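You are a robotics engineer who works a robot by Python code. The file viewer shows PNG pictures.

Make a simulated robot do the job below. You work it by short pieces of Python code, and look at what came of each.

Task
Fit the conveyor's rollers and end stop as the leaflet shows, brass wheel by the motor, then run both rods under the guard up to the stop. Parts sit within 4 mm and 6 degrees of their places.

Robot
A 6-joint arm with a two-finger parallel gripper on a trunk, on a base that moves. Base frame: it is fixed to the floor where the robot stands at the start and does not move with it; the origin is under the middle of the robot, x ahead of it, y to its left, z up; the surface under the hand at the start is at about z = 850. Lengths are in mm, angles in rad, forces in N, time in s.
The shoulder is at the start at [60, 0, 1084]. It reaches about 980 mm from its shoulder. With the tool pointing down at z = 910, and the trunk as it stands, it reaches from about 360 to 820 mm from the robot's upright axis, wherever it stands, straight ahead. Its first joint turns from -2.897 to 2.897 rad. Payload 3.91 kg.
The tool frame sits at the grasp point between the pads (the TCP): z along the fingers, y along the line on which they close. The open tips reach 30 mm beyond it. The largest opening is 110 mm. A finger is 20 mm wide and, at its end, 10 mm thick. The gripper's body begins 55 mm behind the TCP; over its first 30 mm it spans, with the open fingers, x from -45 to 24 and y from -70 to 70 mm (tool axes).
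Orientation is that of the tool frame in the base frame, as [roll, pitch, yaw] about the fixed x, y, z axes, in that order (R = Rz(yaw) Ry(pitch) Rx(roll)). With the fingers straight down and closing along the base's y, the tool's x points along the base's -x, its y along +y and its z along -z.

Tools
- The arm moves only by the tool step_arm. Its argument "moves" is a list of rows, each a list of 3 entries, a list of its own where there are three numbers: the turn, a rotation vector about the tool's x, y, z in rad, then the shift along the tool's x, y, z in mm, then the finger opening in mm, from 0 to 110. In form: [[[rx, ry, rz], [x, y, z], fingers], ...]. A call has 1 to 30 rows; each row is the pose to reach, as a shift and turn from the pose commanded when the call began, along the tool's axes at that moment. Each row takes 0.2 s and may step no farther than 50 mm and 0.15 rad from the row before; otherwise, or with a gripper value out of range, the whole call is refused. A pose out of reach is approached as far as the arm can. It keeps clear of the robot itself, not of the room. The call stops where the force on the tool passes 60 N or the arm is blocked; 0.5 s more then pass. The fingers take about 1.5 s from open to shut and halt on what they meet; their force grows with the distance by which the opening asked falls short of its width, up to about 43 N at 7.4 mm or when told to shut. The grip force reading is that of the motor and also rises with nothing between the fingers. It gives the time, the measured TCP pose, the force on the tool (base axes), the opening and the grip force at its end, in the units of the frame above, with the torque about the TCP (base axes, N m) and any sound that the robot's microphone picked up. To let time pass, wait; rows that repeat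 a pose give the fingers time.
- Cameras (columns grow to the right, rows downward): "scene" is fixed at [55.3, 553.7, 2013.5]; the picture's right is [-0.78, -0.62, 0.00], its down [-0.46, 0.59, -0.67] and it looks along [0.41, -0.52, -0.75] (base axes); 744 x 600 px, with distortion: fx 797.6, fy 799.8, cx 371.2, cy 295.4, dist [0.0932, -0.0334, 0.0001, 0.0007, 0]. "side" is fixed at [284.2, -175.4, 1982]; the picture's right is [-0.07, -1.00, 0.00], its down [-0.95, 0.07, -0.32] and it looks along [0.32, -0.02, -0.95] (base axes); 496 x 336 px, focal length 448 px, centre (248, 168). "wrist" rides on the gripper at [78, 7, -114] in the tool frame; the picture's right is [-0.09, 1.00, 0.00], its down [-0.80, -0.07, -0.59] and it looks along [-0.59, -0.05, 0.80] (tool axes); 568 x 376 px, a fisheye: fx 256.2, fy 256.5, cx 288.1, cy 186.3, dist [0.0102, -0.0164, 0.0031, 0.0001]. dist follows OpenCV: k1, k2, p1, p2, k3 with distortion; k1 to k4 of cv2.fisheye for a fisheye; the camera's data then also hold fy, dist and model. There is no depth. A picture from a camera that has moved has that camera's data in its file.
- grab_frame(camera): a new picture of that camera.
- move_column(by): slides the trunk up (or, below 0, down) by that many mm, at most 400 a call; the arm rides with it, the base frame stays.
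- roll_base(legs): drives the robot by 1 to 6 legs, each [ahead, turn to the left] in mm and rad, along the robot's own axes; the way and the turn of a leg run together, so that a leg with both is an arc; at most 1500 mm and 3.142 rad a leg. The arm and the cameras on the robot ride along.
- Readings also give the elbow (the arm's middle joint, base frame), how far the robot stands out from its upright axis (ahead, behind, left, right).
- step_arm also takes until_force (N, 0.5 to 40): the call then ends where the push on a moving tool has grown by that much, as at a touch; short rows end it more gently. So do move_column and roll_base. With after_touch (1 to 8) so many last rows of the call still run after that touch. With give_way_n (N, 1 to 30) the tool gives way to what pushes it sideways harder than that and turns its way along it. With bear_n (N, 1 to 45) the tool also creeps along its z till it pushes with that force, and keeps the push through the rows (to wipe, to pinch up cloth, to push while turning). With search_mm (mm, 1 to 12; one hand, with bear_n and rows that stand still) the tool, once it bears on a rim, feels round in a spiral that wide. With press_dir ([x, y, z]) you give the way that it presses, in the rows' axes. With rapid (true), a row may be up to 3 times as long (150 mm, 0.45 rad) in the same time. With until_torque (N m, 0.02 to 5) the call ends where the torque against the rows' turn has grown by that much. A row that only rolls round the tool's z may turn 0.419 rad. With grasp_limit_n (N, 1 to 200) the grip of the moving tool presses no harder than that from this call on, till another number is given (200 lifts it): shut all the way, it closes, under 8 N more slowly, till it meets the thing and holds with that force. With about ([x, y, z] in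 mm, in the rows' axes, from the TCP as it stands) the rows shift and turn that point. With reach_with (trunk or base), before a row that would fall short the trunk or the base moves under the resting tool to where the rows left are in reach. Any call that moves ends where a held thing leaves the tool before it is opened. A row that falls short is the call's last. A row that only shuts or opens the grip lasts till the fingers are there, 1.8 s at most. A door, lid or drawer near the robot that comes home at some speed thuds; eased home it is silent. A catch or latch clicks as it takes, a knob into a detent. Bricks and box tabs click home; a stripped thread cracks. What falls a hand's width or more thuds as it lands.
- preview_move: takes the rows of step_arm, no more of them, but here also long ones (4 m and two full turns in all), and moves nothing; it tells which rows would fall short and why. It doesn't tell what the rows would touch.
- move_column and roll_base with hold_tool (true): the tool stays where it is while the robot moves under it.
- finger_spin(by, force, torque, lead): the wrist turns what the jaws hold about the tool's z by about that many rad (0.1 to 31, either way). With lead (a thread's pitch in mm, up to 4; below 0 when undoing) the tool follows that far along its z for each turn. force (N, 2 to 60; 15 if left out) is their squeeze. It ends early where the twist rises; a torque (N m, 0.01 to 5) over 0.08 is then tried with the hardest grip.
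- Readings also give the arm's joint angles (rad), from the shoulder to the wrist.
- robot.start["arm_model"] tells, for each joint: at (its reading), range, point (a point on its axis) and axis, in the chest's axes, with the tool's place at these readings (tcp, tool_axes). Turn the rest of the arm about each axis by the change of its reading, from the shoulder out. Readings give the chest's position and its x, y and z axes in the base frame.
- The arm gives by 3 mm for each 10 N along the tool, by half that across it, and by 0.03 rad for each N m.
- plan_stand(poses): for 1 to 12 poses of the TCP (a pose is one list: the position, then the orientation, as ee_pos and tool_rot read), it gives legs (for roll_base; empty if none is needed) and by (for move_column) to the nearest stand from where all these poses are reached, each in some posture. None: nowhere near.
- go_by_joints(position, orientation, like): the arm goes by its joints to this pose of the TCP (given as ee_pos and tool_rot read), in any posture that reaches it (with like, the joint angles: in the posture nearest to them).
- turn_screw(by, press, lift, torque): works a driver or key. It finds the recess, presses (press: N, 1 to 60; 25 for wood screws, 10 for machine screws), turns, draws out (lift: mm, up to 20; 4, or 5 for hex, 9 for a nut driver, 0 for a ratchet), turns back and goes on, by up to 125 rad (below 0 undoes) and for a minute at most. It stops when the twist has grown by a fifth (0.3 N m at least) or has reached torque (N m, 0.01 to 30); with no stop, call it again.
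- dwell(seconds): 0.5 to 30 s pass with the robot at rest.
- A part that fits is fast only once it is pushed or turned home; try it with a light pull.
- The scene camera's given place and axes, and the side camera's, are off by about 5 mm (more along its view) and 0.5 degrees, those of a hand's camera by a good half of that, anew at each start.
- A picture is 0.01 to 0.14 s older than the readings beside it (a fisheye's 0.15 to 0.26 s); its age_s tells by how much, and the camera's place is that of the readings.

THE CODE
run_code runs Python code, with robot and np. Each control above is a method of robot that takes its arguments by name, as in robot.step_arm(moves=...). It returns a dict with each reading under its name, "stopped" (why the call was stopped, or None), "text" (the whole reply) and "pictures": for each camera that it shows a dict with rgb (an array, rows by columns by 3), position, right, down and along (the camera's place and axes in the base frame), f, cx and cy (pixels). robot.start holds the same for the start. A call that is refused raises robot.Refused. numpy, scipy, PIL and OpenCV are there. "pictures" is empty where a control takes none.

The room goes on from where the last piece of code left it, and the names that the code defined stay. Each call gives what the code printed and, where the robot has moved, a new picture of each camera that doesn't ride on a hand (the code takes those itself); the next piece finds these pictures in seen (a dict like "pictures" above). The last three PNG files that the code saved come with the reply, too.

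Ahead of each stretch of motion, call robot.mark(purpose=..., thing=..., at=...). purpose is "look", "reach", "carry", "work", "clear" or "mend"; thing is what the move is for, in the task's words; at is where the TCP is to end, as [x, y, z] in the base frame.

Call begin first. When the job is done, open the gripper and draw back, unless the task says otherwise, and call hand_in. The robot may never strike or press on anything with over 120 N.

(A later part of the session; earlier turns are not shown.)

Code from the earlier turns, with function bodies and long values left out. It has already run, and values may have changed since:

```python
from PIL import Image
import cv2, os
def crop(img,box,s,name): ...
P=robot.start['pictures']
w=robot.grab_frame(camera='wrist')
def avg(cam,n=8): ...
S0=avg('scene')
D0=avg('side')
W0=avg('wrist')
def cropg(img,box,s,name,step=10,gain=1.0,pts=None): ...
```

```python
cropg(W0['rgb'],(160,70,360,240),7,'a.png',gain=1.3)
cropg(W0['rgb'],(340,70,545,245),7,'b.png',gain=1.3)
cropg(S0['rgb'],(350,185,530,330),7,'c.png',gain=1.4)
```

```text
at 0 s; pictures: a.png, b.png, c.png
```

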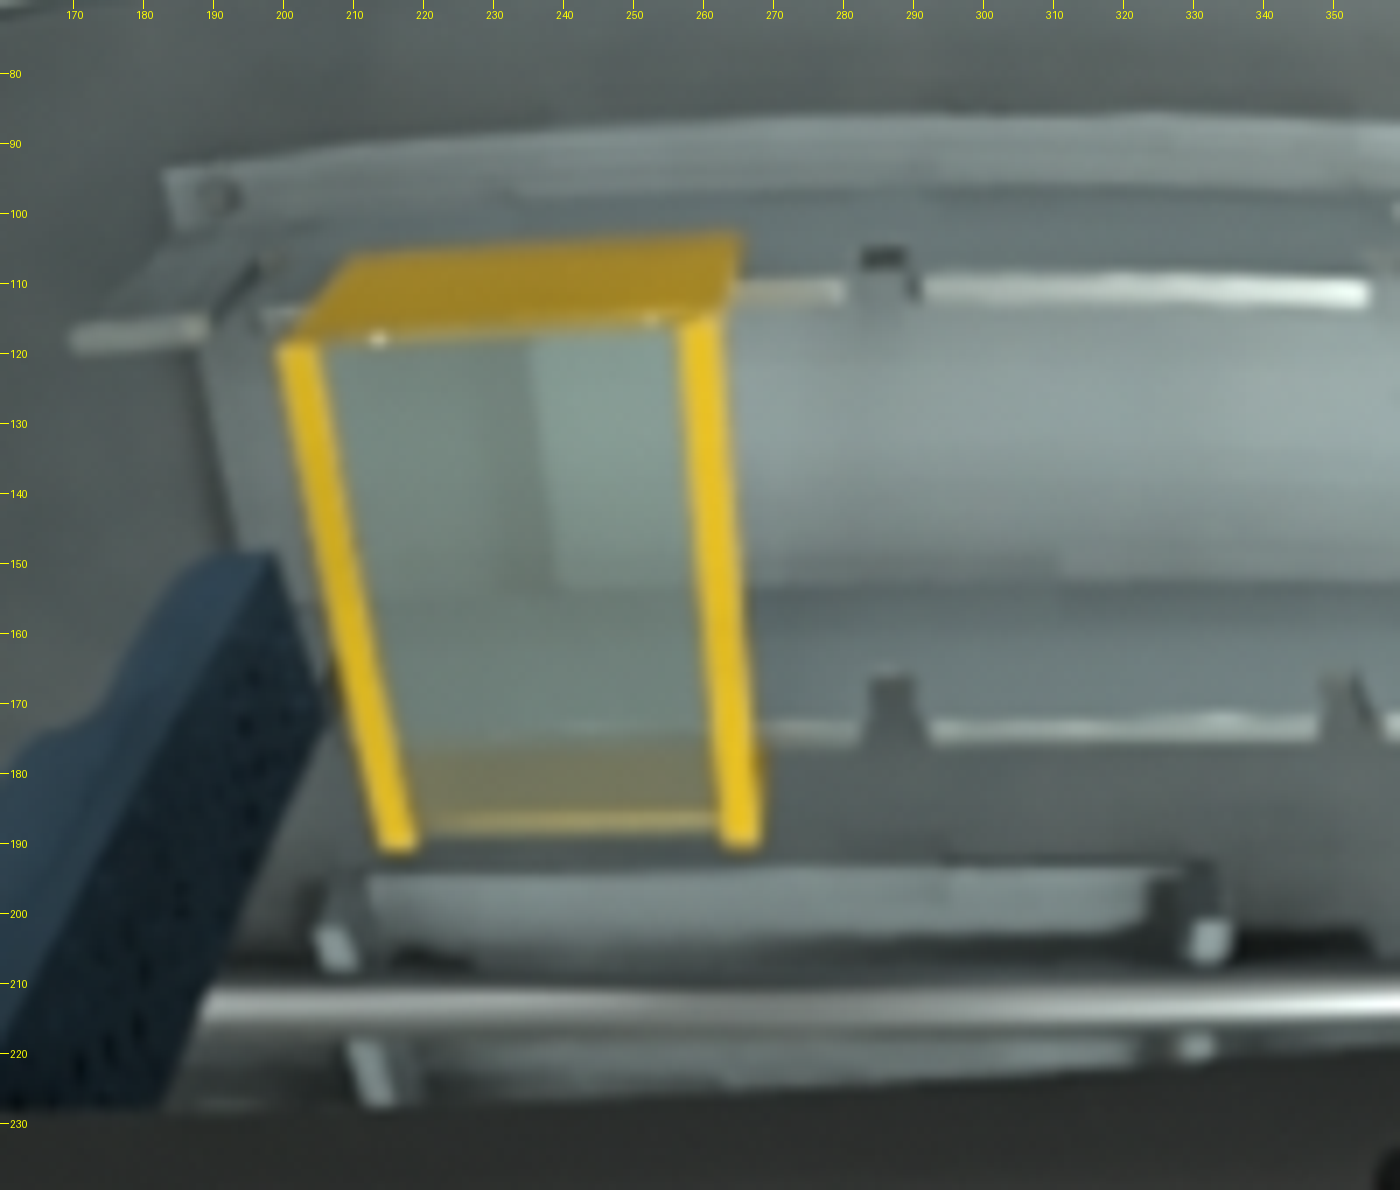

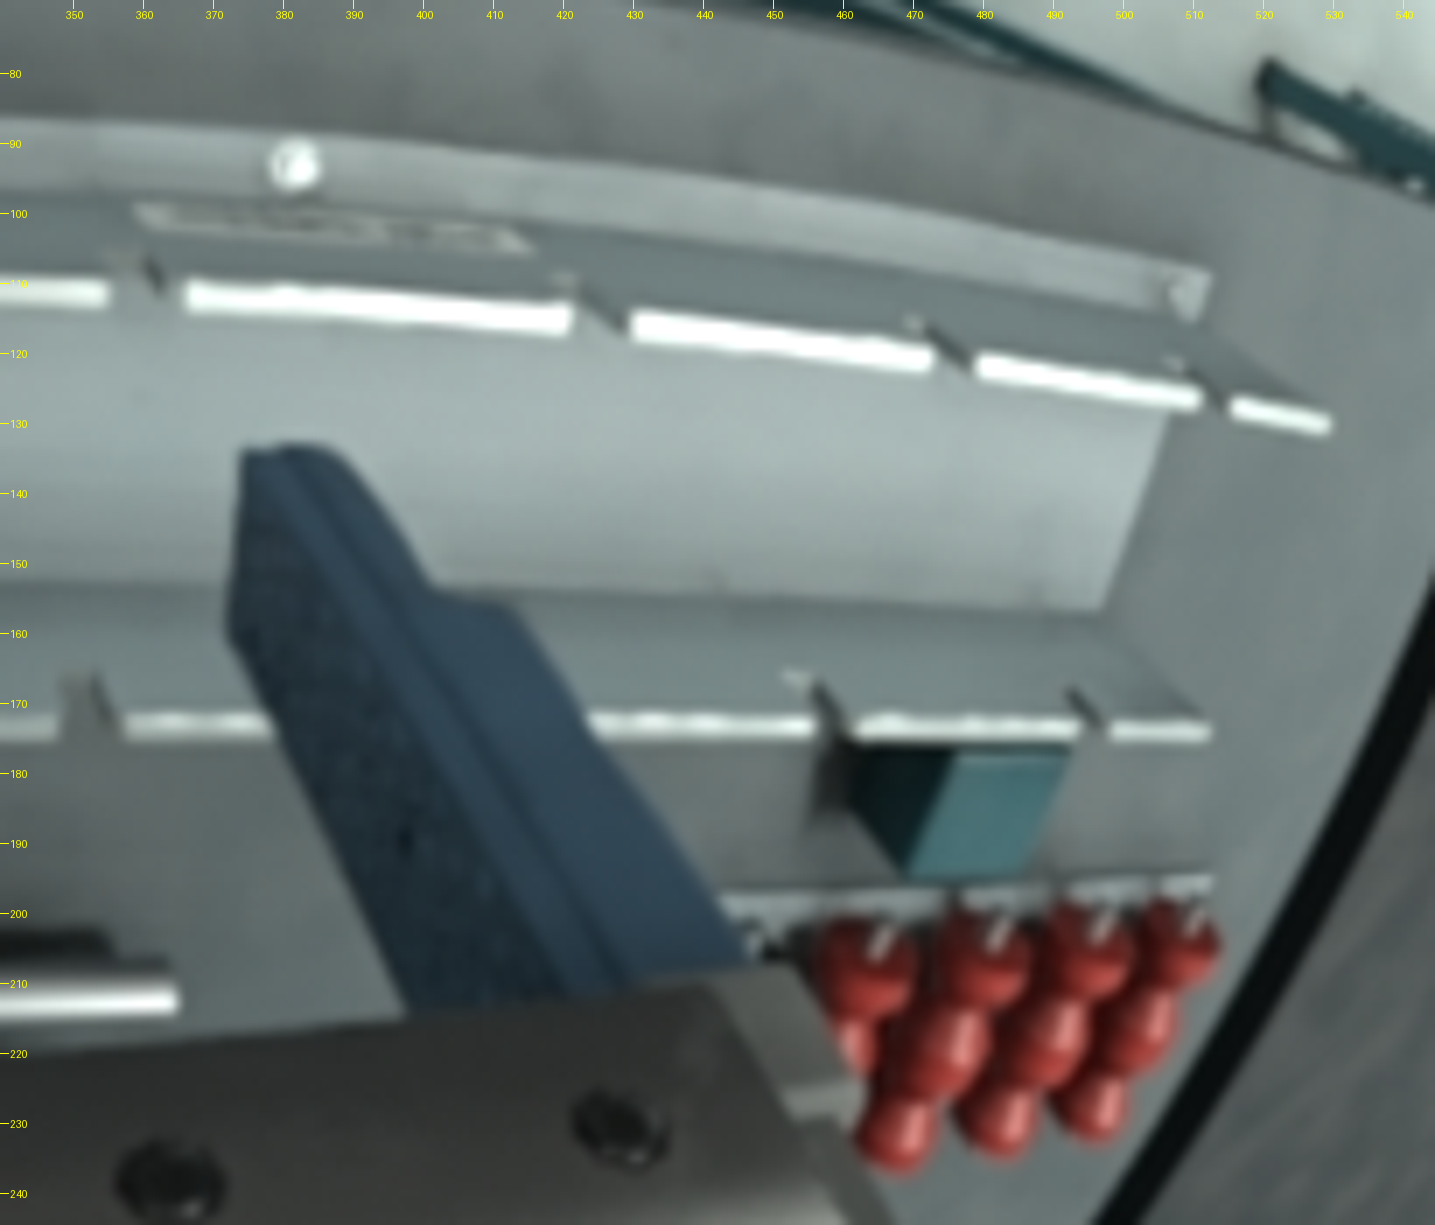

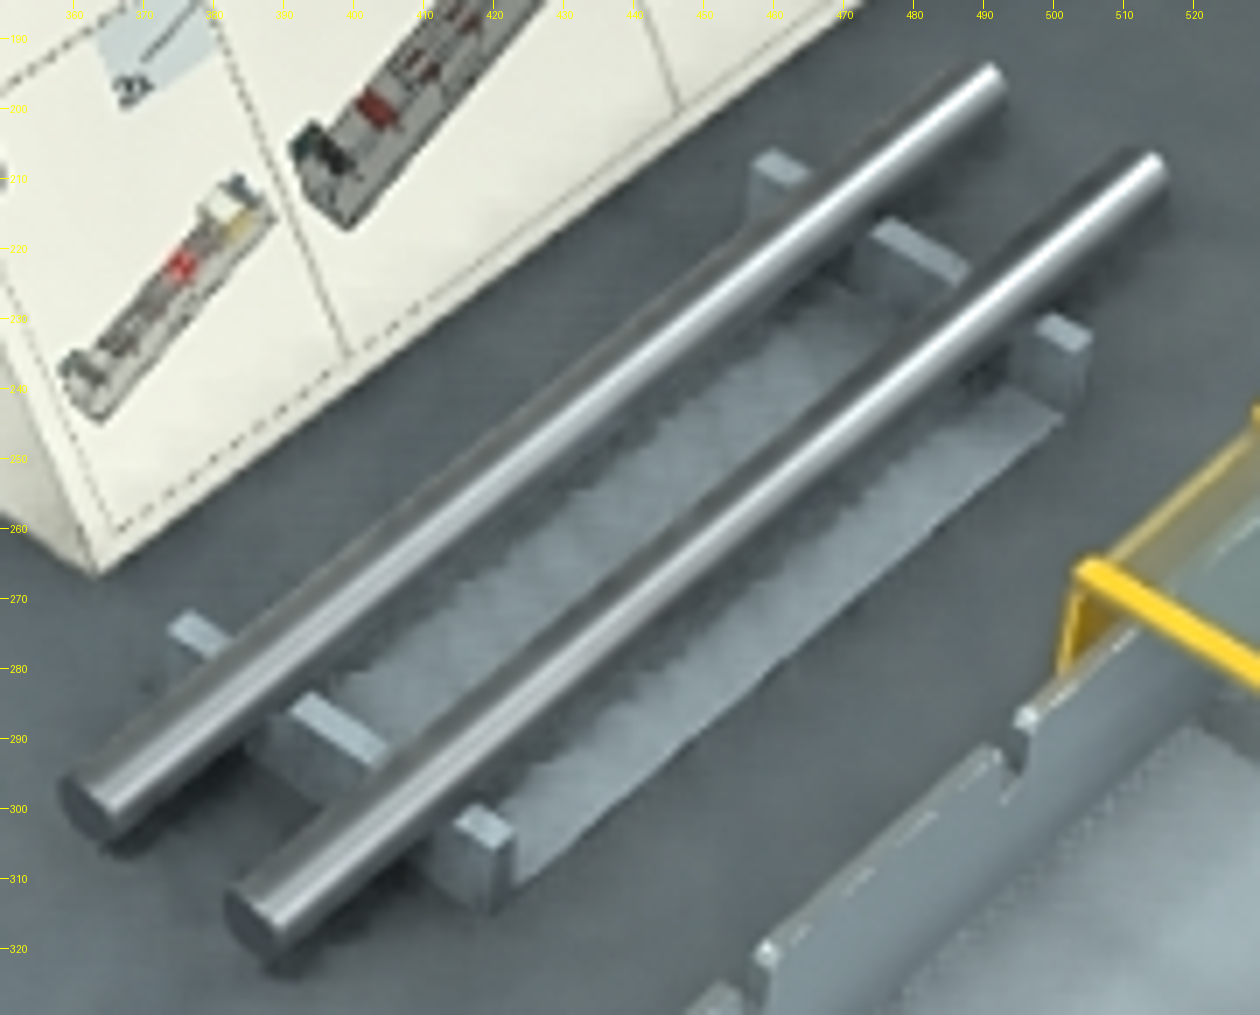

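```python
from scipy.spatial.transform import Rotation as Rot
from scipy.optimize import least_squares
np.set_printoptions(precision=2,suppress=True,linewidth=160)
def camR(c):
    M=np.array([c['right'],c['down'],c['along']],float); U,_,V=np.linalg.svd(M); return U@V
def proj_c(c,Q):
    Q=np.atleast_2d(Q); x=Q[:,0]/Q[:,2]; y=Q[:,1]/Q[:,2]
    m=c.get('model'); fx=c['f']; fy=c.get('fy',fx)
    if m=='radial':
        k1,k2,p1,p2,k3=c['dist']; r2=x*x+y*y; g=1+k1*r2+k2*r2**2+k3*r2**3
        x,y=x*g+2*p1*x*y+p2*(r2+2*x*x), y*g+p1*(r2+2*y*y)+2*p2*x*y
    elif m=='fisheye':
        k=c['dist']; r=np.hypot(Q[:,0],Q[:,1])+1e-12; t=np.arctan2(r,Q[:,2]); td=t*(1+k[0]*t**2+k[1]*t**4+k[2]*t**6+k[3]*t**8)
        x,y=Q[:,0]/r*td,Q[:,1]/r*td
    return np.c_[fx*x+c['cx'],fy*y+c['cy']]
def proj(c,X):
    return proj_c(c,(np.atleast_2d(X)-c['position'])@camR(c).T)
def ray(c,p):
    fx=c['f']; fy=c.get('fy',fx); K=np.array([[fx,0,c['cx']],[0,fy,c['cy']],[0,0,1.]])
    p=np.array(p,float).reshape(-1,1,2); m=c.get('model')
    if m=='radial': u=cv2.undistortPoints(p,K,np.array(c['dist'],float))
    elif m=='fisheye': u=cv2.fisheye.undistortPoints(p,K,np.array(c['dist'],float))
    else: u=cv2.undistortPoints(p,K,None)
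    u=u.reshape(-1,2); d=np.c_[u,np.ones(len(u))]@camR(c); return d/np.linalg.norm(d,axis=1)[:,None]
def onz(c,p,z):
    d=ray(c,p); t=(z-c['position'][2])/d[:,2]; return np.squeeze(c['position']+d*t[:,None])
def tri(obs):
    A=np.zeros((3,3));b=np.zeros(3)
    for c,p in obs:
        d=ray(c,p)[0]; M=np.eye(3)-np.outer(d,d); A+=M; b+=M@c['position']
    X=np.linalg.solve(A,b); return X,[np.round(proj(c,X)[0]-p,1) for c,p in obs]
def adj(c,v):
    d=dict(c); R=camR(c)@Rot.from_rotvec(v[3:6]).as_matrix().T
    d['position']=np.array(c['position'])+v[:3]; d['right'],d['down'],d['along']=R; return d
def px(box,s): return lambda X,Y:np.array([box[0]+X/s-0.5,box[1]+Y/s-0.5])
sa=px((130,325),6); sb=px((270,350),6); sc=px((440,220),7); sd=px((350,185),7); se=px((265,200),12)
da=px((55,120),8); db=px((235,130),7); wa=px((160,70),7); wb=px((340,70),7)
F={
'fe':dict(S=sb(172,701),D=da(423,806),W=wb(1211,732)),
'ne':dict(S=sb(485,980),D=da(386,1181),W=wb(1331,426)),
'pl':dict(S=sb(543,1152),D=da(455,1272),W=wb(1212,272)),
'bolt1':dict(S=sb(573,1070),D=da(516,1244),W=wb(1185,295)),
'f1':dict(S=sb(338.5,552.5),D=da(629,805),W=wb(1094,729)),
'f2':dict(S=sb(617,298),D=da(995,804),W=wb(835,727)),
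'n1':dict(S=sb(645,812),D=da(596,1180),W=wb(1216,403)),
'n2':dict(S=sb(926.5,533),D=da(977,1180),W=wb(954,362)),
'n3':dict(S=sb(1182.5,279),W=wb(601,322)),
'f4':dict(S=sc(117,724),D=db(251,633),W=wb(91,728)),
'f5':dict(S=sc(378,490),D=db(572,633),W=wa(896,733)),
'n4':dict(S=sc(471,961),D=db(257,962),W=wb(147,295)),
'n5':dict(S=sc(729,706),W=wa(884,290)),
'g1':dict(S=sc(452,318),D=db(689,590),W=wa(742,848)),
'g2':dict(S=sc(632,158),D=db(930,590),W=wa(399,852)),
'g3':dict(S=sc(853,561),W=wa(698,318)),
'g4':dict(S=sc(1027,383),W=wa(297,345)),
'fE':dict(S=sc(772,135),D=db(1100,632)),
'nE':dict(S=sc(1118,328),W=wa(70,340)),
'pr':dict(S=sc(1124,535),W=wa(163,170)),
'rk1':dict(S=sd(483,824),D=db(294,381),W=wa(1210,941)),
'rk2':dict(S=sd(1063,331),D=db(1007,381),W=wa(336,948)),
'rk3':dict(S=sd(775,165),D=db(980,110)),
'm1':dict(S=sb(67,508),D=da(578,578),W=wb(1020,880)),
'm2':dict(S=sb(213,375),D=da(760,578),W=wb(905,880)),
't1':dict(S=sa(319,1087),D=da(80,502),W=wb(1213,875)),
't2':dict(S=sa(1157,362),D=da(1024,503)),
't3':dict(S=sa(45,812),D=da(122,162)),
}
cams={'S':S0,'D':D0,'W':W0}
names=list(F)
X0=np.array([tri([(cams[k],p) for k,p in F[n].items()])[0] for n in names])
def res(v):
    cs={k:adj(cams[k],v[6*i:6*i+6]) for i,k in enumerate('SDW')}
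    X=v[18:].reshape(-1,3); r=[]
    for n,x in zip(names,X):
        for k,p in F[n].items(): r+=list((proj(cs[k],x)[0]-p)/0.4)
    for i,(a,b) in enumerate([(4,0.006),(4,0.006),(2,0.0035)]):
        r+=list(v[6*i:6*i+3]/a)+list(v[6*i+3:6*i+6]/b)
    return np.array(r)
o=least_squares(res,np.r_[np.zeros(18),X0.ravel()],loss='soft_l1',x_scale='jac')
print(o.x[:18].reshape(3,6)*[1,1,1,57.3,57.3,57.3],np.std(o.fun))
cs={k:adj(cams[k],o.x[6*i:6*i+6]) for i,k in enumerate('SDW')}
XX=dict(zip(names,o.x[18:].reshape(-1,3)))
for n,x0 in zip(names,X0): print(n,XX[n],x0,[np.round(proj(cs[k],XX[n])[0]-p,1) for k,p in F[n].items()])
cropg(D0['rgb'],(235,55,285,120),14,'a.png',gain=1.4)
```

```text
[[-1.03 -0.71  1.97  0.07  0.12  0.3 ]
 [-0.64 -1.16 -1.02 -0.14  0.11  0.07]
 [ 0.42  0.47 -0.2  -0.11 -0.04 -0.22]] 0.4433583723398792
fe [526.66 138.76 925.24] [526.33 139.7  928.18] [array([-0. ,  0.2]), array([0.4, 0. ]), array([0.1, 0.3])]
ne [416.85 147.04 924.68] [417.08 148.02 927.42] [array([-0.3, -0.1]), array([0.2, 0.2]), array([ 0.1, -0.3])]
pl [397.74 147.59 856.23] [397.57 148.34 859.37] [array([0.3, 0.1]), array([-0.3, -0.3]), array([-0.1,  0.1])]
bolt1 [403.78 128.41 862.84] [403.68 128.82 865.97] [array([ 0.1, -0.1]), array([-0.8, -0.1]), array([-0.2, -0.1])]
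f1 [522.66  78.73 923.52] [522.35  79.61 926.5 ] [array([-0.,  0.]), array([0. , 0.2]), array([-0.1,  0.2])]
f2 [515.74 -29.73 922.13] [515.36 -28.78 924.88] [array([ 0., -0.]), array([-0.2,  0. ]), array([-0.1,  0. ])]
n1 [413.59  87.06 923.64] [413.52  88.15 926.13] [array([0.1, 0.2]), array([ 0.1, -0.1]), array([0.1, 0.2])]
n2 [405.84 -22.44 923.07] [405.74 -21.27 925.27] [array([0.1, 0.1]), array([ 0. , -0.2]), array([0. , 0.1])]
n3 [ 398.56 -131.51  922.04] [ 396.84 -131.84  924.51] [array([0.1, 0.1]), array([-0. ,  0.1])]
f4 [ 500.26 -249.22  922.09] [ 499.53 -247.76  924.84] [array([-0.,  0.]), array([ 0.2, -0. ]), array([ 0.1, -0. ])]
f5 [ 492.46 -358.38  921.71] [ 491.35 -356.53  924.97] [array([-0. , -0.1]), array([-0., -0.]), array([ 0. , -0.1])]
n4 [ 390.41 -241.26  922.37] [ 390.02 -239.82  924.57] [array([-0. , -0.1]), array([ 0.1, -0.2]), array([ 0.1, -0.2])]
n5 [ 382.78 -350.76  922.42] [ 380.55 -349.9   926.03] [array([-0., -0.]), array([-0., -0.])]
g1 [ 497.08 -393.24  955.95] [ 495.86 -391.26  959.  ] [array([-0.2, -0.3]), array([0. , 0.1]), array([ 0. , -0.2])]
g2 [ 491.11 -472.81  956.46] [ 489.57 -470.23  960.1 ] [array([-0.2, -0.2]), array([-0.1,  0.2]), array([-0.1, -0.1])]
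g3 [ 373.29 -384.72  954.66] [ 370.92 -383.49  958.43] [array([-0., -0.]), array([-0., -0.])]
g4 [ 367.73 -463.21  957.49] [ 364.87 -460.21  963.05] [array([0.2, 0.2]), array([0. , 0.2])]
fE [ 480.05 -539.69  920.06] [ 478.   -534.69  927.29] [array([-0., -0.]), array([0., 0.])]
nE [ 370.03 -531.53  921.02] [ 366.39 -526.04  929.05] [array([-0., -0.]), array([-0., -0.])]
pr [ 351.26 -530.58  851.5 ] [ 348.62 -526.8   857.86] [array([-0.1, -0. ]), array([-0. , -0.1])]
rk1 [ 600.8  -276.5   880.75] [ 599.36 -274.73  884.5 ] [array([0.1, 0.3]), array([ 0.4, -0.1]), array([0.1, 0.2])]
rk2 [ 582.14 -535.65  880.17] [ 579.65 -532.07  885.29] [array([0. , 0.3]), array([0., 0.]), array([-0.1,  0.2])]
rk3 [ 688.1  -542.53  880.87] [ 683.5  -536.53  891.54] [array([0.1, 0. ]), array([-0. , -0.1])]
m1 [601.66 101.77 896.56] [601.42 102.37 900.62] [array([-0.3, -0.5]), array([0. , 0.4]), array([ 0. , -0.8])]
m2 [598.34  45.77 896.05] [597.65  46.44 899.61] [array([-0. , -0.1]), array([-0.3,  0.1]), array([-0.2, -0. ])]
t1 [651.85 274.55 856.84] [650.87 274.5  861.52] [array([ 0., -0.]), array([-0.1, -0. ]), array([-0. , -0.1])]
t2 [630.31 -32.73 857.45] [627.94 -31.02 867.3 ] [array([0.2, 0.1]), array([-0.1, -0.4])]
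t3 [769.3  266.05 858.62] [766.77 265.02 870.29] [array([-0.1, -0.1]), array([0.1, 0.3])]
at 0 s; pictures: a.png
```

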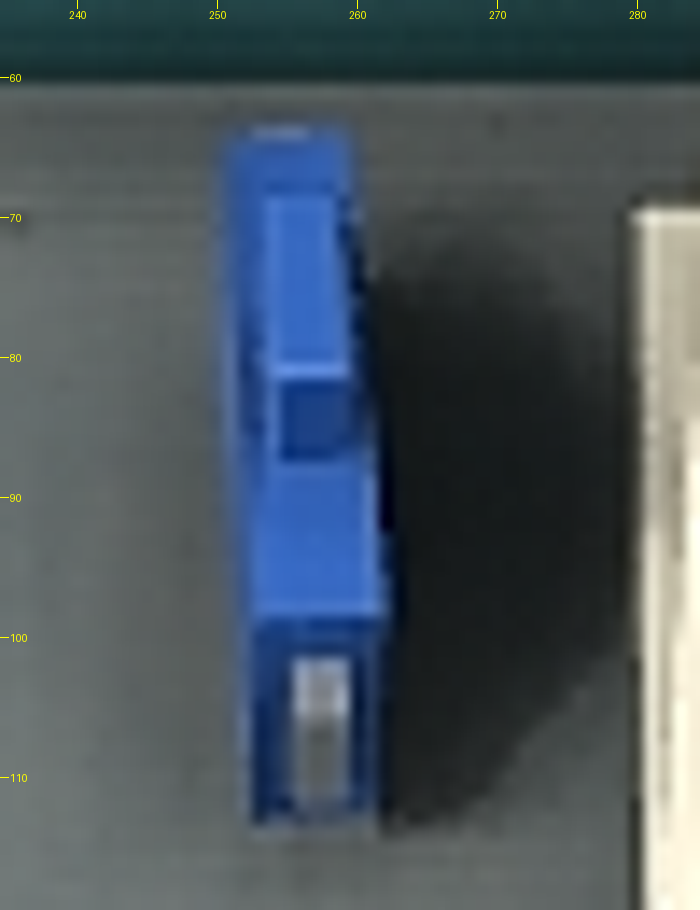

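```python
top=['fe','ne','f1','f2','n1','n2','n3','f4','f5','n4','n5','fE','nE']
def res2(v):
    X=dict(zip(names,v[18:].reshape(-1,3))); r=list(res(v))
    for grp in (top,['pl','pr'],['rk1','rk2','rk3'],['t1','t2','t3'],['g1','g2','g3','g4']):
        z=np.array([X[n][2] for n in grp]); r+=list((z-z.mean())/0.3)
    return np.array(r)
o=least_squares(res2,o.x,loss='soft_l1',x_scale='jac')
print(o.x[:18].reshape(3,6)*[1,1,1,57.3,57.3,57.3],np.std(o.fun))
cv={k:o.x[6*i:6*i+6].copy() for i,k in enumerate('SDW')}
cs={k:adj(cams[k],cv[k]) for k in 'SDW'}
XX=dict(zip(names,o.x[18:].reshape(-1,3)))
for n in names: print(n,XX[n])
S,D,W=cs['S'],cs['D'],cs['W']
def T(s,d): 
    X,e=tri([(S,s),(D,d)]); return X,e
print('axle near ends')
for s,d in [((1077,403),(905,497)),((927,535),(717,497)),((765,671),(529,497)),((595,814),(341,497)),((417,967),(154,497))]: print(T(sa(*s),da(*d)))
print('rod ends')
print(T(sd(256,924),db(106,322)),T(sd(91,813),db(105,168)))
print(T(sd(1140,178),db(1200,320)),T(sd(978,88),db(1184,168)))
ds=px((235,55),14)
print('stop')
for s,d in [((300,168),(265,195)),((355,120),(337,195)),((475,275),(272,378)),((530,222),(350,378)),((610,525),(250,617)),((708,447),(385,617)),((148,255),(222,130)),((245,172),(350,130)),((635,898),(250,830)),((700,612),(295,715)),((742,578),(350,715)),((712,782),(295,830))]: print(T(se(*s),ds(*d)))
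```

```text
[[-0.74 -0.24  2.17 -0.04  0.19  0.35]
 [-0.81 -0.84 -1.89 -0.26  0.09  0.09]
 [ 0.39  0.27 -0.05 -0.34 -0.07 -0.22]] 0.4732402922322204
fe [527.07 137.02 922.52]
ne [417.08 145.16 922.5 ]
pl [397.81 145.56 854.34]
bolt1 [403.79 126.38 861.28]
f1 [522.71  76.93 922.42]
f2 [515.48 -31.53 922.34]
n1 [413.61  85.13 922.43]
n2 [405.83 -24.38 922.43]
n3 [ 398.37 -133.39  922.38]
f4 [ 500.23 -250.91  922.42]
f5 [ 492.46 -359.98  922.43]
n4 [ 390.45 -243.06  922.46]
n5 [ 382.97 -352.59  922.48]
g1 [ 497.03 -394.67  956.9 ]
g2 [ 491.43 -474.52  956.93]
g3 [ 372.87 -385.75  956.86]
g4 [ 368.19 -465.43  956.94]
fE [ 479.85 -540.43  922.42]
nE [ 370.06 -532.97  922.44]
pr [ 351.   -531.42  854.31]
rk1 [ 600.83 -278.23  881.05]
rk2 [ 582.34 -537.38  881.06]
rk3 [ 688.54 -544.48  881.06]
m1 [601.85  99.99 895.12]
m2 [598.51  43.99 894.83]
t1 [651.91 272.94 855.13]
t2 [631.03 -34.93 855.19]
t3 [770.37 264.43 855.19]
axle near ends
(array([628.56,   0.77, 876.7 ]), [array([0.4, 0.2]), array([-0.1, -0.3])])
(array([632.09,  60.56, 877.18]), [array([0.1, 0.1]), array([-0. , -0.1])])
(array([636.33, 120.49, 877.79]), [array([0.2, 0.1]), array([-0.1, -0.1])])
(array([640.55, 180.33, 878.36]), [array([0.3, 0.2]), array([-0.1, -0.2])])
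(array([644.92, 240.14, 877.74]), [array([0.3, 0.2]), array([-0.1, -0.2])])
rod ends
(array([ 626.57, -210.53,  883.86]), [array([-0.3, -0.1]), array([0.1, 0.2])]) (array([ 686.78, -214.73,  881.93]), [array([-0.4, -0.2]), array([0.1, 0.3])])
(array([ 602.76, -614.16,  874.97]), [array([0.3, 0.1]), array([-0.1, -0.2])]) (array([ 663.48, -619.78,  873.17]), [array([0.4, 0.2]), array([-0.1, -0.4])])
stop
(array([ 885.14, -238.37,  971.91]), [array([-0.1, -0.1]), array([0. , 0.1])])
(array([ 884.23, -251.29,  973.1 ]), [array([0.2, 0.1]), array([-0. , -0.2])])
(array([ 846.59, -236.8 ,  972.77]), [array([-0.2, -0.2]), array([0.1, 0.2])])
(array([ 846.12, -250.6 ,  973.71]), [array([0.2, 0.1]), array([-0. , -0.1])])
(array([ 815.03, -230.87,  941.53]), [array([-0.2, -0.2]), array([0.1, 0.2])])
(array([ 815.21, -255.64,  939.34]), [array([0.1, 0.1]), array([-0. , -0.1])])
(array([ 919.13, -233.64,  937.36]), [array([-0.5, -0.4]), array([0.1, 0.5])])
(array([ 918.31, -257.58,  938.11]), [array([-0., -0.]), array([0., 0.])])
(array([ 814.82, -231.72,  853.5 ]), [array([0.3, 0.2]), array([-0.1, -0.2])])
(array([ 803.85, -238.67,  922.88]), [array([-0.2, -0.1]), array([0.1, 0.2])])
(array([ 803.48, -248.85,  922.7 ]), [array([-0.1, -0.1]), array([0. , 0.1])])
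(array([ 801.  , -238.59,  883.9 ]), [array([0.7, 0.4]), array([-0.2, -0.6])])
at 0 s; pictures: none, as the robot has not moved
```

```python
th=np.radians(-4.0)
U=np.array([np.cos(th),np.sin(th),0]); V=np.array([-np.sin(th),np.cos(th),0]); Z=np.array([0,0,1.])
def sil(c,hulls,box,ss=4):
    m=np.zeros(((box[3]-box[1])*ss,(box[2]-box[0])*ss),np.uint8)
    for H in hulls:
        p=(proj(c,H)-[box[0],box[1]]+0.5)*ss-0.5
        h=cv2.convexHull(np.round(p*16).astype(np.int32)); cv2.fillConvexPoly(m,h,255,cv2.LINE_8,4)
    return cv2.resize(m.astype(np.float32)/255,(box[2]-box[0],box[3]-box[1]),interpolation=cv2.INTER_AREA)
ang=np.linspace(0,2*np.pi,24,endpoint=False)
def ring(C,u,s,r):
    a=np.cross(Z,u); a/=np.linalg.norm(a); b=np.cross(u,a)
    return C+u*s+r*(np.outer(np.cos(ang),a)+np.outer(np.sin(ang),b))
def roller_h(C,u,R=20,r=11,L=50,g=22,w=14):
    pr=[(-L,R),(-g-w,R),(-g,r),(-g+w,R),(g-w,R),(g,r),(g+w,R),(L,R)]
    return [np.r_[ring(C,u,*pr[i]),ring(C,u,*pr[i+1])] for i in range(7)]
def redm(img):
    r,g,b=img[...,0],img[...,1],img[...,2]
    return np.clip(((r-g)/(r+g+1)+0.03)/0.42,0,1)
bS=(130,355,300,505); bD=(60,128,160,185)
mS=redm(S['rgb'])[bS[1]:bS[3],bS[0]:bS[2]]; mD=redm(D['rgb'])[bD[1]:bD[3],bD[0]:bD[2]]
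def lsq(f,x0,steps,it=12):
    x=np.array(x0,float); steps=np.array(steps,float)
    for _ in range(it):
        r=f(x); J=np.array([(f(x+np.eye(len(x))[i]*steps[i])-f(x-np.eye(len(x))[i]*steps[i]))/2 for i in range(len(x))]).T
        d=np.linalg.solve(J.T@J+1e-3*np.eye(len(x)),-J.T@r); x=x+np.clip(d,-4,4)*steps
    return x,np.sqrt(np.mean(f(x)**2))
G=lambda a,s=0.8:cv2.GaussianBlur(a.astype(np.float32),(0,0),s)
def f(x):
    u=np.array([np.cos(x[3]),np.sin(x[3]),0]); v=np.cross(Z,u); H=[]
    for i in range(4): H+=roller_h(x[:3]+v*x[4]*i,u,*x[5:10])
    return np.r_[G(sil(S,H,bS)-mS).ravel(),G(sil(D,H,bD)-mD).ravel()]
xr,e=lsq(f,[695,56,876,th,60,20,11,50,22,14],[.4,.4,.4,.004,.2,.3,.3,.4,.4,.4])
print(xr,np.degrees(xr[3]),e)
print('slot',onz(D,db(985,633),922.4),onz(W,wa(235,322),922.4),onz(W,wa(208,326),922.4),onz(W,wa(262,319),922.4),onz(S,sc(1050,395),922.4))
print('notch floor',tri([(S,sb(343,600)),(D,da(642,820))]),tri([(S,sb(932,577)),(D,da(984,1190)),(W,wb(912,322))]))
# finger outline from wrist view, on the plane tool x=+10
def onplane(c,p,n,d0):
    d=ray(c,p); t=(d0-np.dot(n,c['position']))/(d@n); return np.squeeze(c['position']+d*t[:,None])
tcp=np.array(robot.start['ee_pos'])
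for q in [(242,452),(300,444),(345,458),(385,510),(435,592),(520,607),(590,720),(750,965),(570,995),(705,985),(795,965)]:
    print(q,onplane(W,wb(*q),np.array([1.,0,0]),tcp[0]-10)-tcp)
cropg(S0['rgb'],(555,160,675,290),9,'a.png',gain=1.4)
cropg(W0['rgb'],(100,110,480,270),3.6,'b.png',gain=1.8,step=20)
```

```text
[697.38  56.08 877.02  -0.07  59.92  19.79  11.77  50.18  24.06  15.88] -3.927477503845006 0.06535512
slot [ 482.44 -501.32  922.4 ] [ 372.59 -492.16  922.4 ] [ 372.49 -498.69  922.4 ] [ 372.9  -485.76  922.4 ] [ 372.22 -499.84  922.4 ]
notch floor (array([522.35,  77.8 , 900.92]), [array([-0.4, -0.2]), array([0.1, 0.3])]) (array([403.93, -24.37, 902.4 ]), [array([-0.5,  0.1]), array([0.4, 0.4]), array([0.2, 0.3])])
(242, 452) [-10.    53.31 -24.59]
(300, 444) [-10.    59.12 -25.79]
(345, 458) [-10.    62.35 -22.69]
(385, 510) [-10.    62.51 -12.74]
(435, 592) [-10.    61.77   0.86]
(520, 607) [-10.    67.97   3.63]
(590, 720) [-10.    66.99  18.99]
(750, 965) [-10.    66.72  44.82]
(570, 995) [-10.    53.82  45.56]
(705, 985) [-10.    62.85  46.02]
(795, 965) [-10.    69.86  45.28]
at 0 s; pictures: a.png, b.png
```

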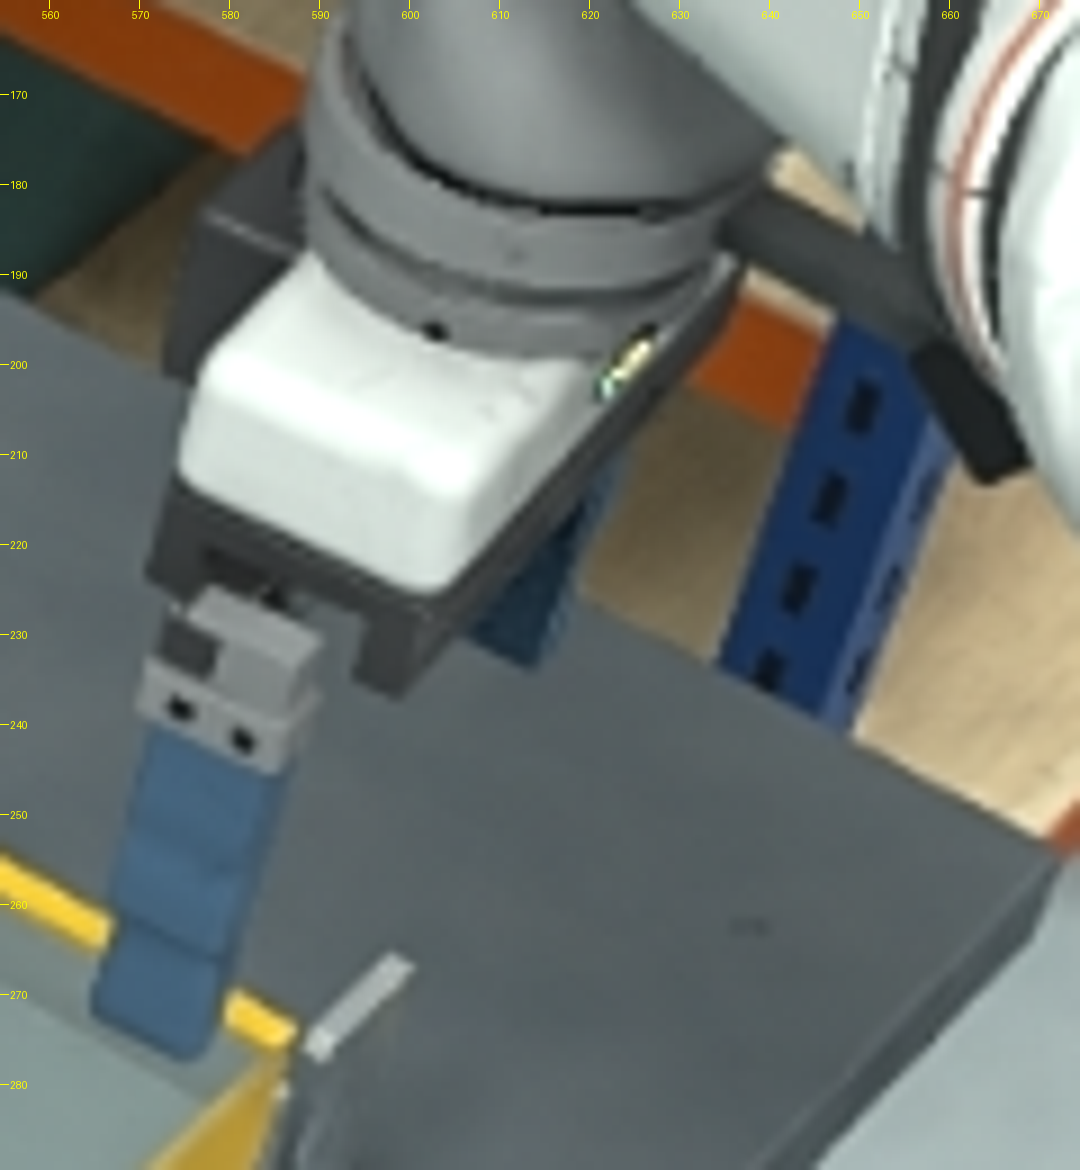

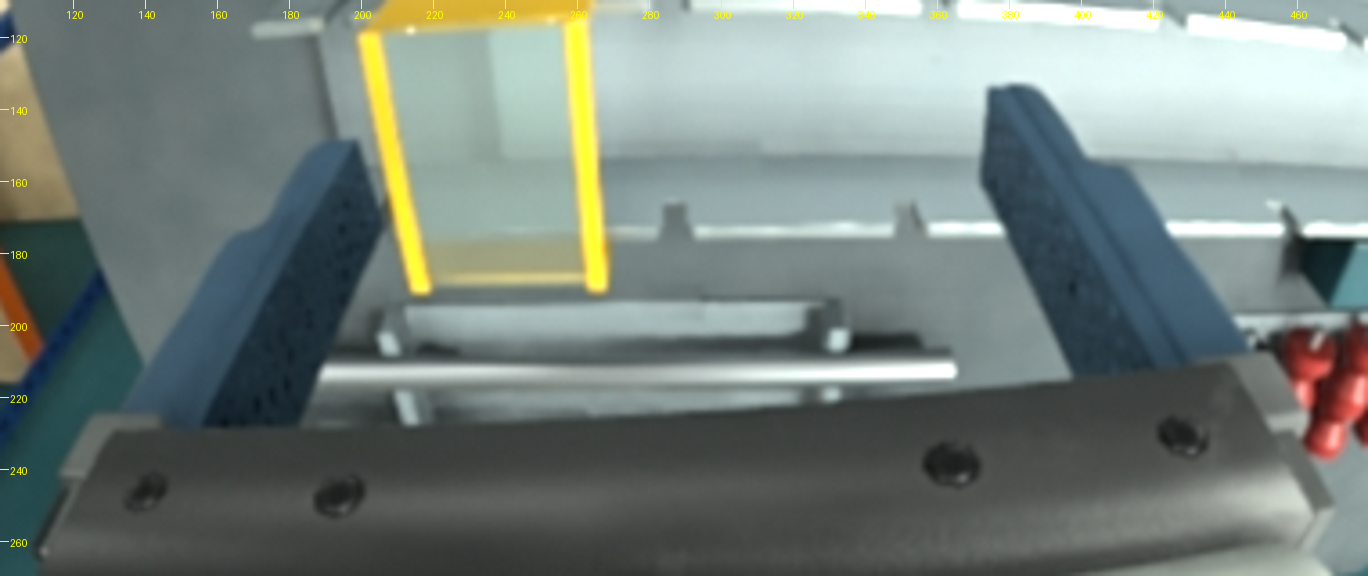

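```python
from scipy.spatial.transform import Slerp
print(robot.start['tool_rot'],robot.start['ee_pos'])
def Rm(r): return Rot.from_euler('xyz',r['tool_rot']).as_matrix()
class St: pass
st=St(); st.p=np.array(robot.start['ee_pos'],float); st.R=np.diag([-1.,1,-1]); st.w=110.; st.last=robot.start
def Rdown(a): return Rot.from_euler('z',a).as_matrix()@np.diag([-1.,1,-1])
def curve(pts,rad):
    pts=[np.array(p,float) for p in pts]; out=[pts[0]]
    for i in range(1,len(pts)-1):
        a,b,c=pts[i-1:i+2]; r=rad[i-1] if np.ndim(rad) else rad
        la=np.linalg.norm(a-b); lc=np.linalg.norm(c-b)
        A=b+(a-b)/la*min(r,la*(1 if i==1 else .5)); C=b+(c-b)/lc*min(r,lc*(1 if i==len(pts)-2 else .5))
        for t in np.linspace(0,1,20): out.append((1-t)**2*A+2*t*(1-t)*b+t*t*C)
    out.append(pts[-1]); out=np.array(out); s=np.r_[0,np.cumsum(np.linalg.norm(np.diff(out,axis=0),axis=1))]
    return out,s
sm=lambda t:(lambda u:u*u*(3-2*u))(np.clip(t,0,1))
def plan(pts,R=None,w=None,rad=40,v=46,rspan=(0,1),wspan=(0,1),nmin=3):
    R=st.R if R is None else R; w=st.w if w is None else w
    out,s=curve([st.p]+list(pts),rad); L=s[-1]
    rv=Rot.from_matrix(st.R.T@R).as_rotvec()
    for n in range(nmin,80):
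        k=np.arange(n)+.5; a=min(3.,n/2); vel=np.minimum(1,np.minimum(k,n-k)/a); fr=np.cumsum(vel)/vel.sum()
        Ps=np.array([np.interp(fr*L,s,out[:,j]) for j in range(3)]).T
        rf=np.clip((fr-rspan[0])/(rspan[1]-rspan[0]),0,1); rf=.6*rf+.4*sm(rf)
        if np.max(np.diff(np.r_[0,fr]))*L<=v and np.max(np.diff(np.r_[0,rf]))*np.linalg.norm(rv)<=0.14: break
    wf=np.clip((fr-wspan[0])/(wspan[1]-wspan[0]),0,1)
    return [(p,st.R@Rot.from_rotvec(rv*a).as_matrix(),st.w+(w-st.w)*b) for p,a,b in zip(Ps,rf,wf)]
def rows(path): return [[[float(x) for x in Rot.from_matrix(st.R.T@R).as_rotvec()],[float(x) for x in st.R.T@(p-st.p)],float(w)] for p,R,w in path]
def show(r):
    print({k:r.get(k) for k in ['clock','stopped','ee_pos','tool_rot','force','ft_torque','width','grasp_force']})
    for l in r['text'].split('\n'):
        if l.split(':')[0] not in ['clock','ee_pos','tool_rot','force','ft_torque','width','grasp_force','elbow','trunk travel left (down, up)','robot x, y, heading','stands out','chest axes']: print('   ',l)
def run(path,**k):
    r=robot.step_arm(moves=rows(path),**k); st.last=r
    st.p,st.R,st.w=path[-1][0].copy(),path[-1][1].copy(),path[-1][2]
    if r['stopped']: st.p=np.array(r['ee_pos'],float)
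    show(r); print('    err',np.array(r['ee_pos'])-path[-1][0],np.degrees(Rot.from_matrix(Rm(r)@st.R.T).as_rotvec())); return r
R0=Rdown(th)
Cr=[xr[:3]+V*60*i for i in range(-1,4)]
pre=Cr[0]+[0,0,83]
pa=plan([pre+[0,0,70],pre],R0,50,rad=120,wspan=(0,.8))
print(len(pa),robot.preview_move(moves=rows(pa))['text'])
robot.mark(purpose='reach',thing='black roller with the brass wheel',at=[float(x) for x in Cr[0]+[0,0,20]])
r=run(pa)
W1=avg('wrist'); S1=avg('scene',4); D1=avg('side',4); r1=r
print({k:v for k,v in W1.items() if k!='rgb'})
cropg(W1['rgb'],(200,40,500,250),4.6,'a.png',gain=1.3)
```

```text
[3.14, 0.0, 3.14] [334.9, -343.3, 1160.1]
16 every row is in reach
{'clock': 3.6, 'stopped': None, 'ee_pos': [694.8, -4.3, 960.4], 'tool_rot': [3.14, -0.003, 3.068], 'force': [0.3, 0.7, 0.0], 'ft_torque': [-0.01, 0.01, -0.03], 'width': 50.1, 'grasp_force': 0.0}
    joint angles: [0.007, 0.777, 0.0, 1.393, 0.002, 0.974, 0.065]
    joints allow a turn about the tool's z of: [2.793, -2.967]
    chest position: [0.8, -0.6, 1083.5]
    err [ 1.61 -0.52  0.38] [ 0.1   0.16 -0.22]
{'position': array([ 616.3,    7.4, 1074. ]), 'right': array([0.16, 0.99, 0.  ]), 'down': array([ 0.8 , -0.13,  0.59]), 'along': array([ 0.58, -0.09, -0.81]), 'f': 256.2, 'cx': 288.1, 'cy': 186.3, 'fy': 256.5, 'dist': array([ 0.01, -0.02,  0.  ,  0.  ]), 'model': 'fisheye', 'age_s': 0.184}
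at 4 s; pictures: scene, side, a.png
```

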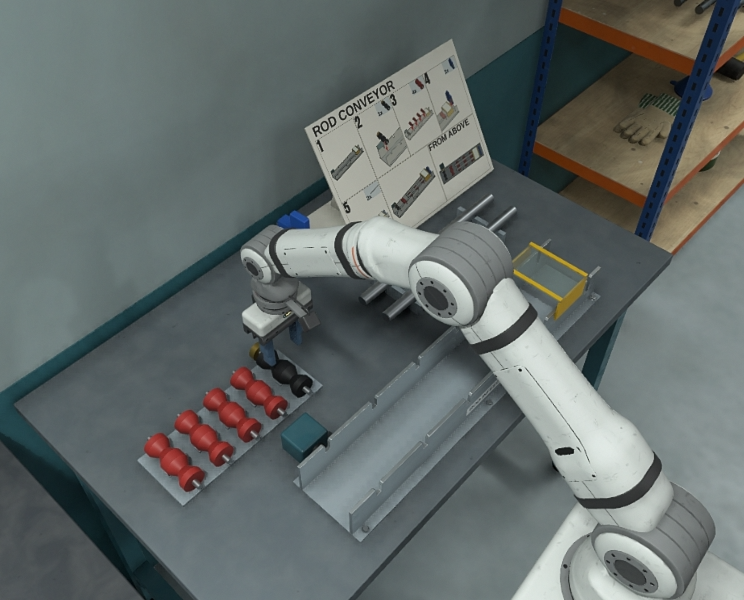

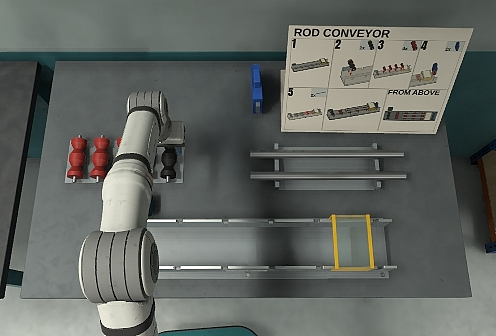

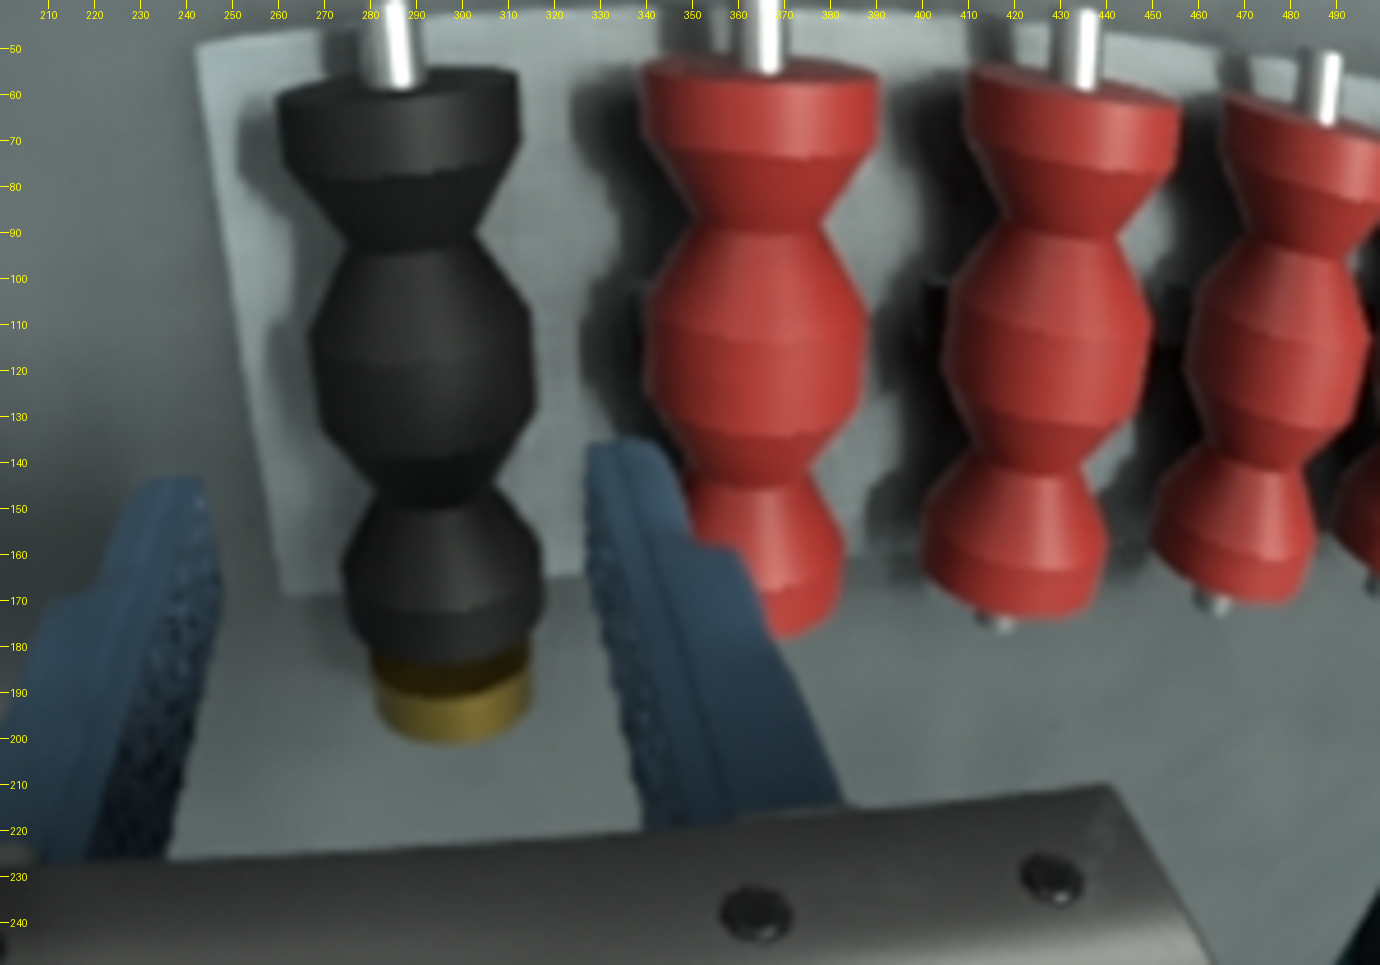

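```python
cropg(W1['rgb'],(0,0,568,376),2.5,'a.png',gain=1.4,step=20)
cropg(W1['rgb'],(215,20,395,210),7,'b.png',gain=2.0)
cropg(D1['rgb'],(305,205,410,285),12,'c.png',gain=1.3)
```

```text
at 4 s; pictures: a.png, b.png, c.png
```

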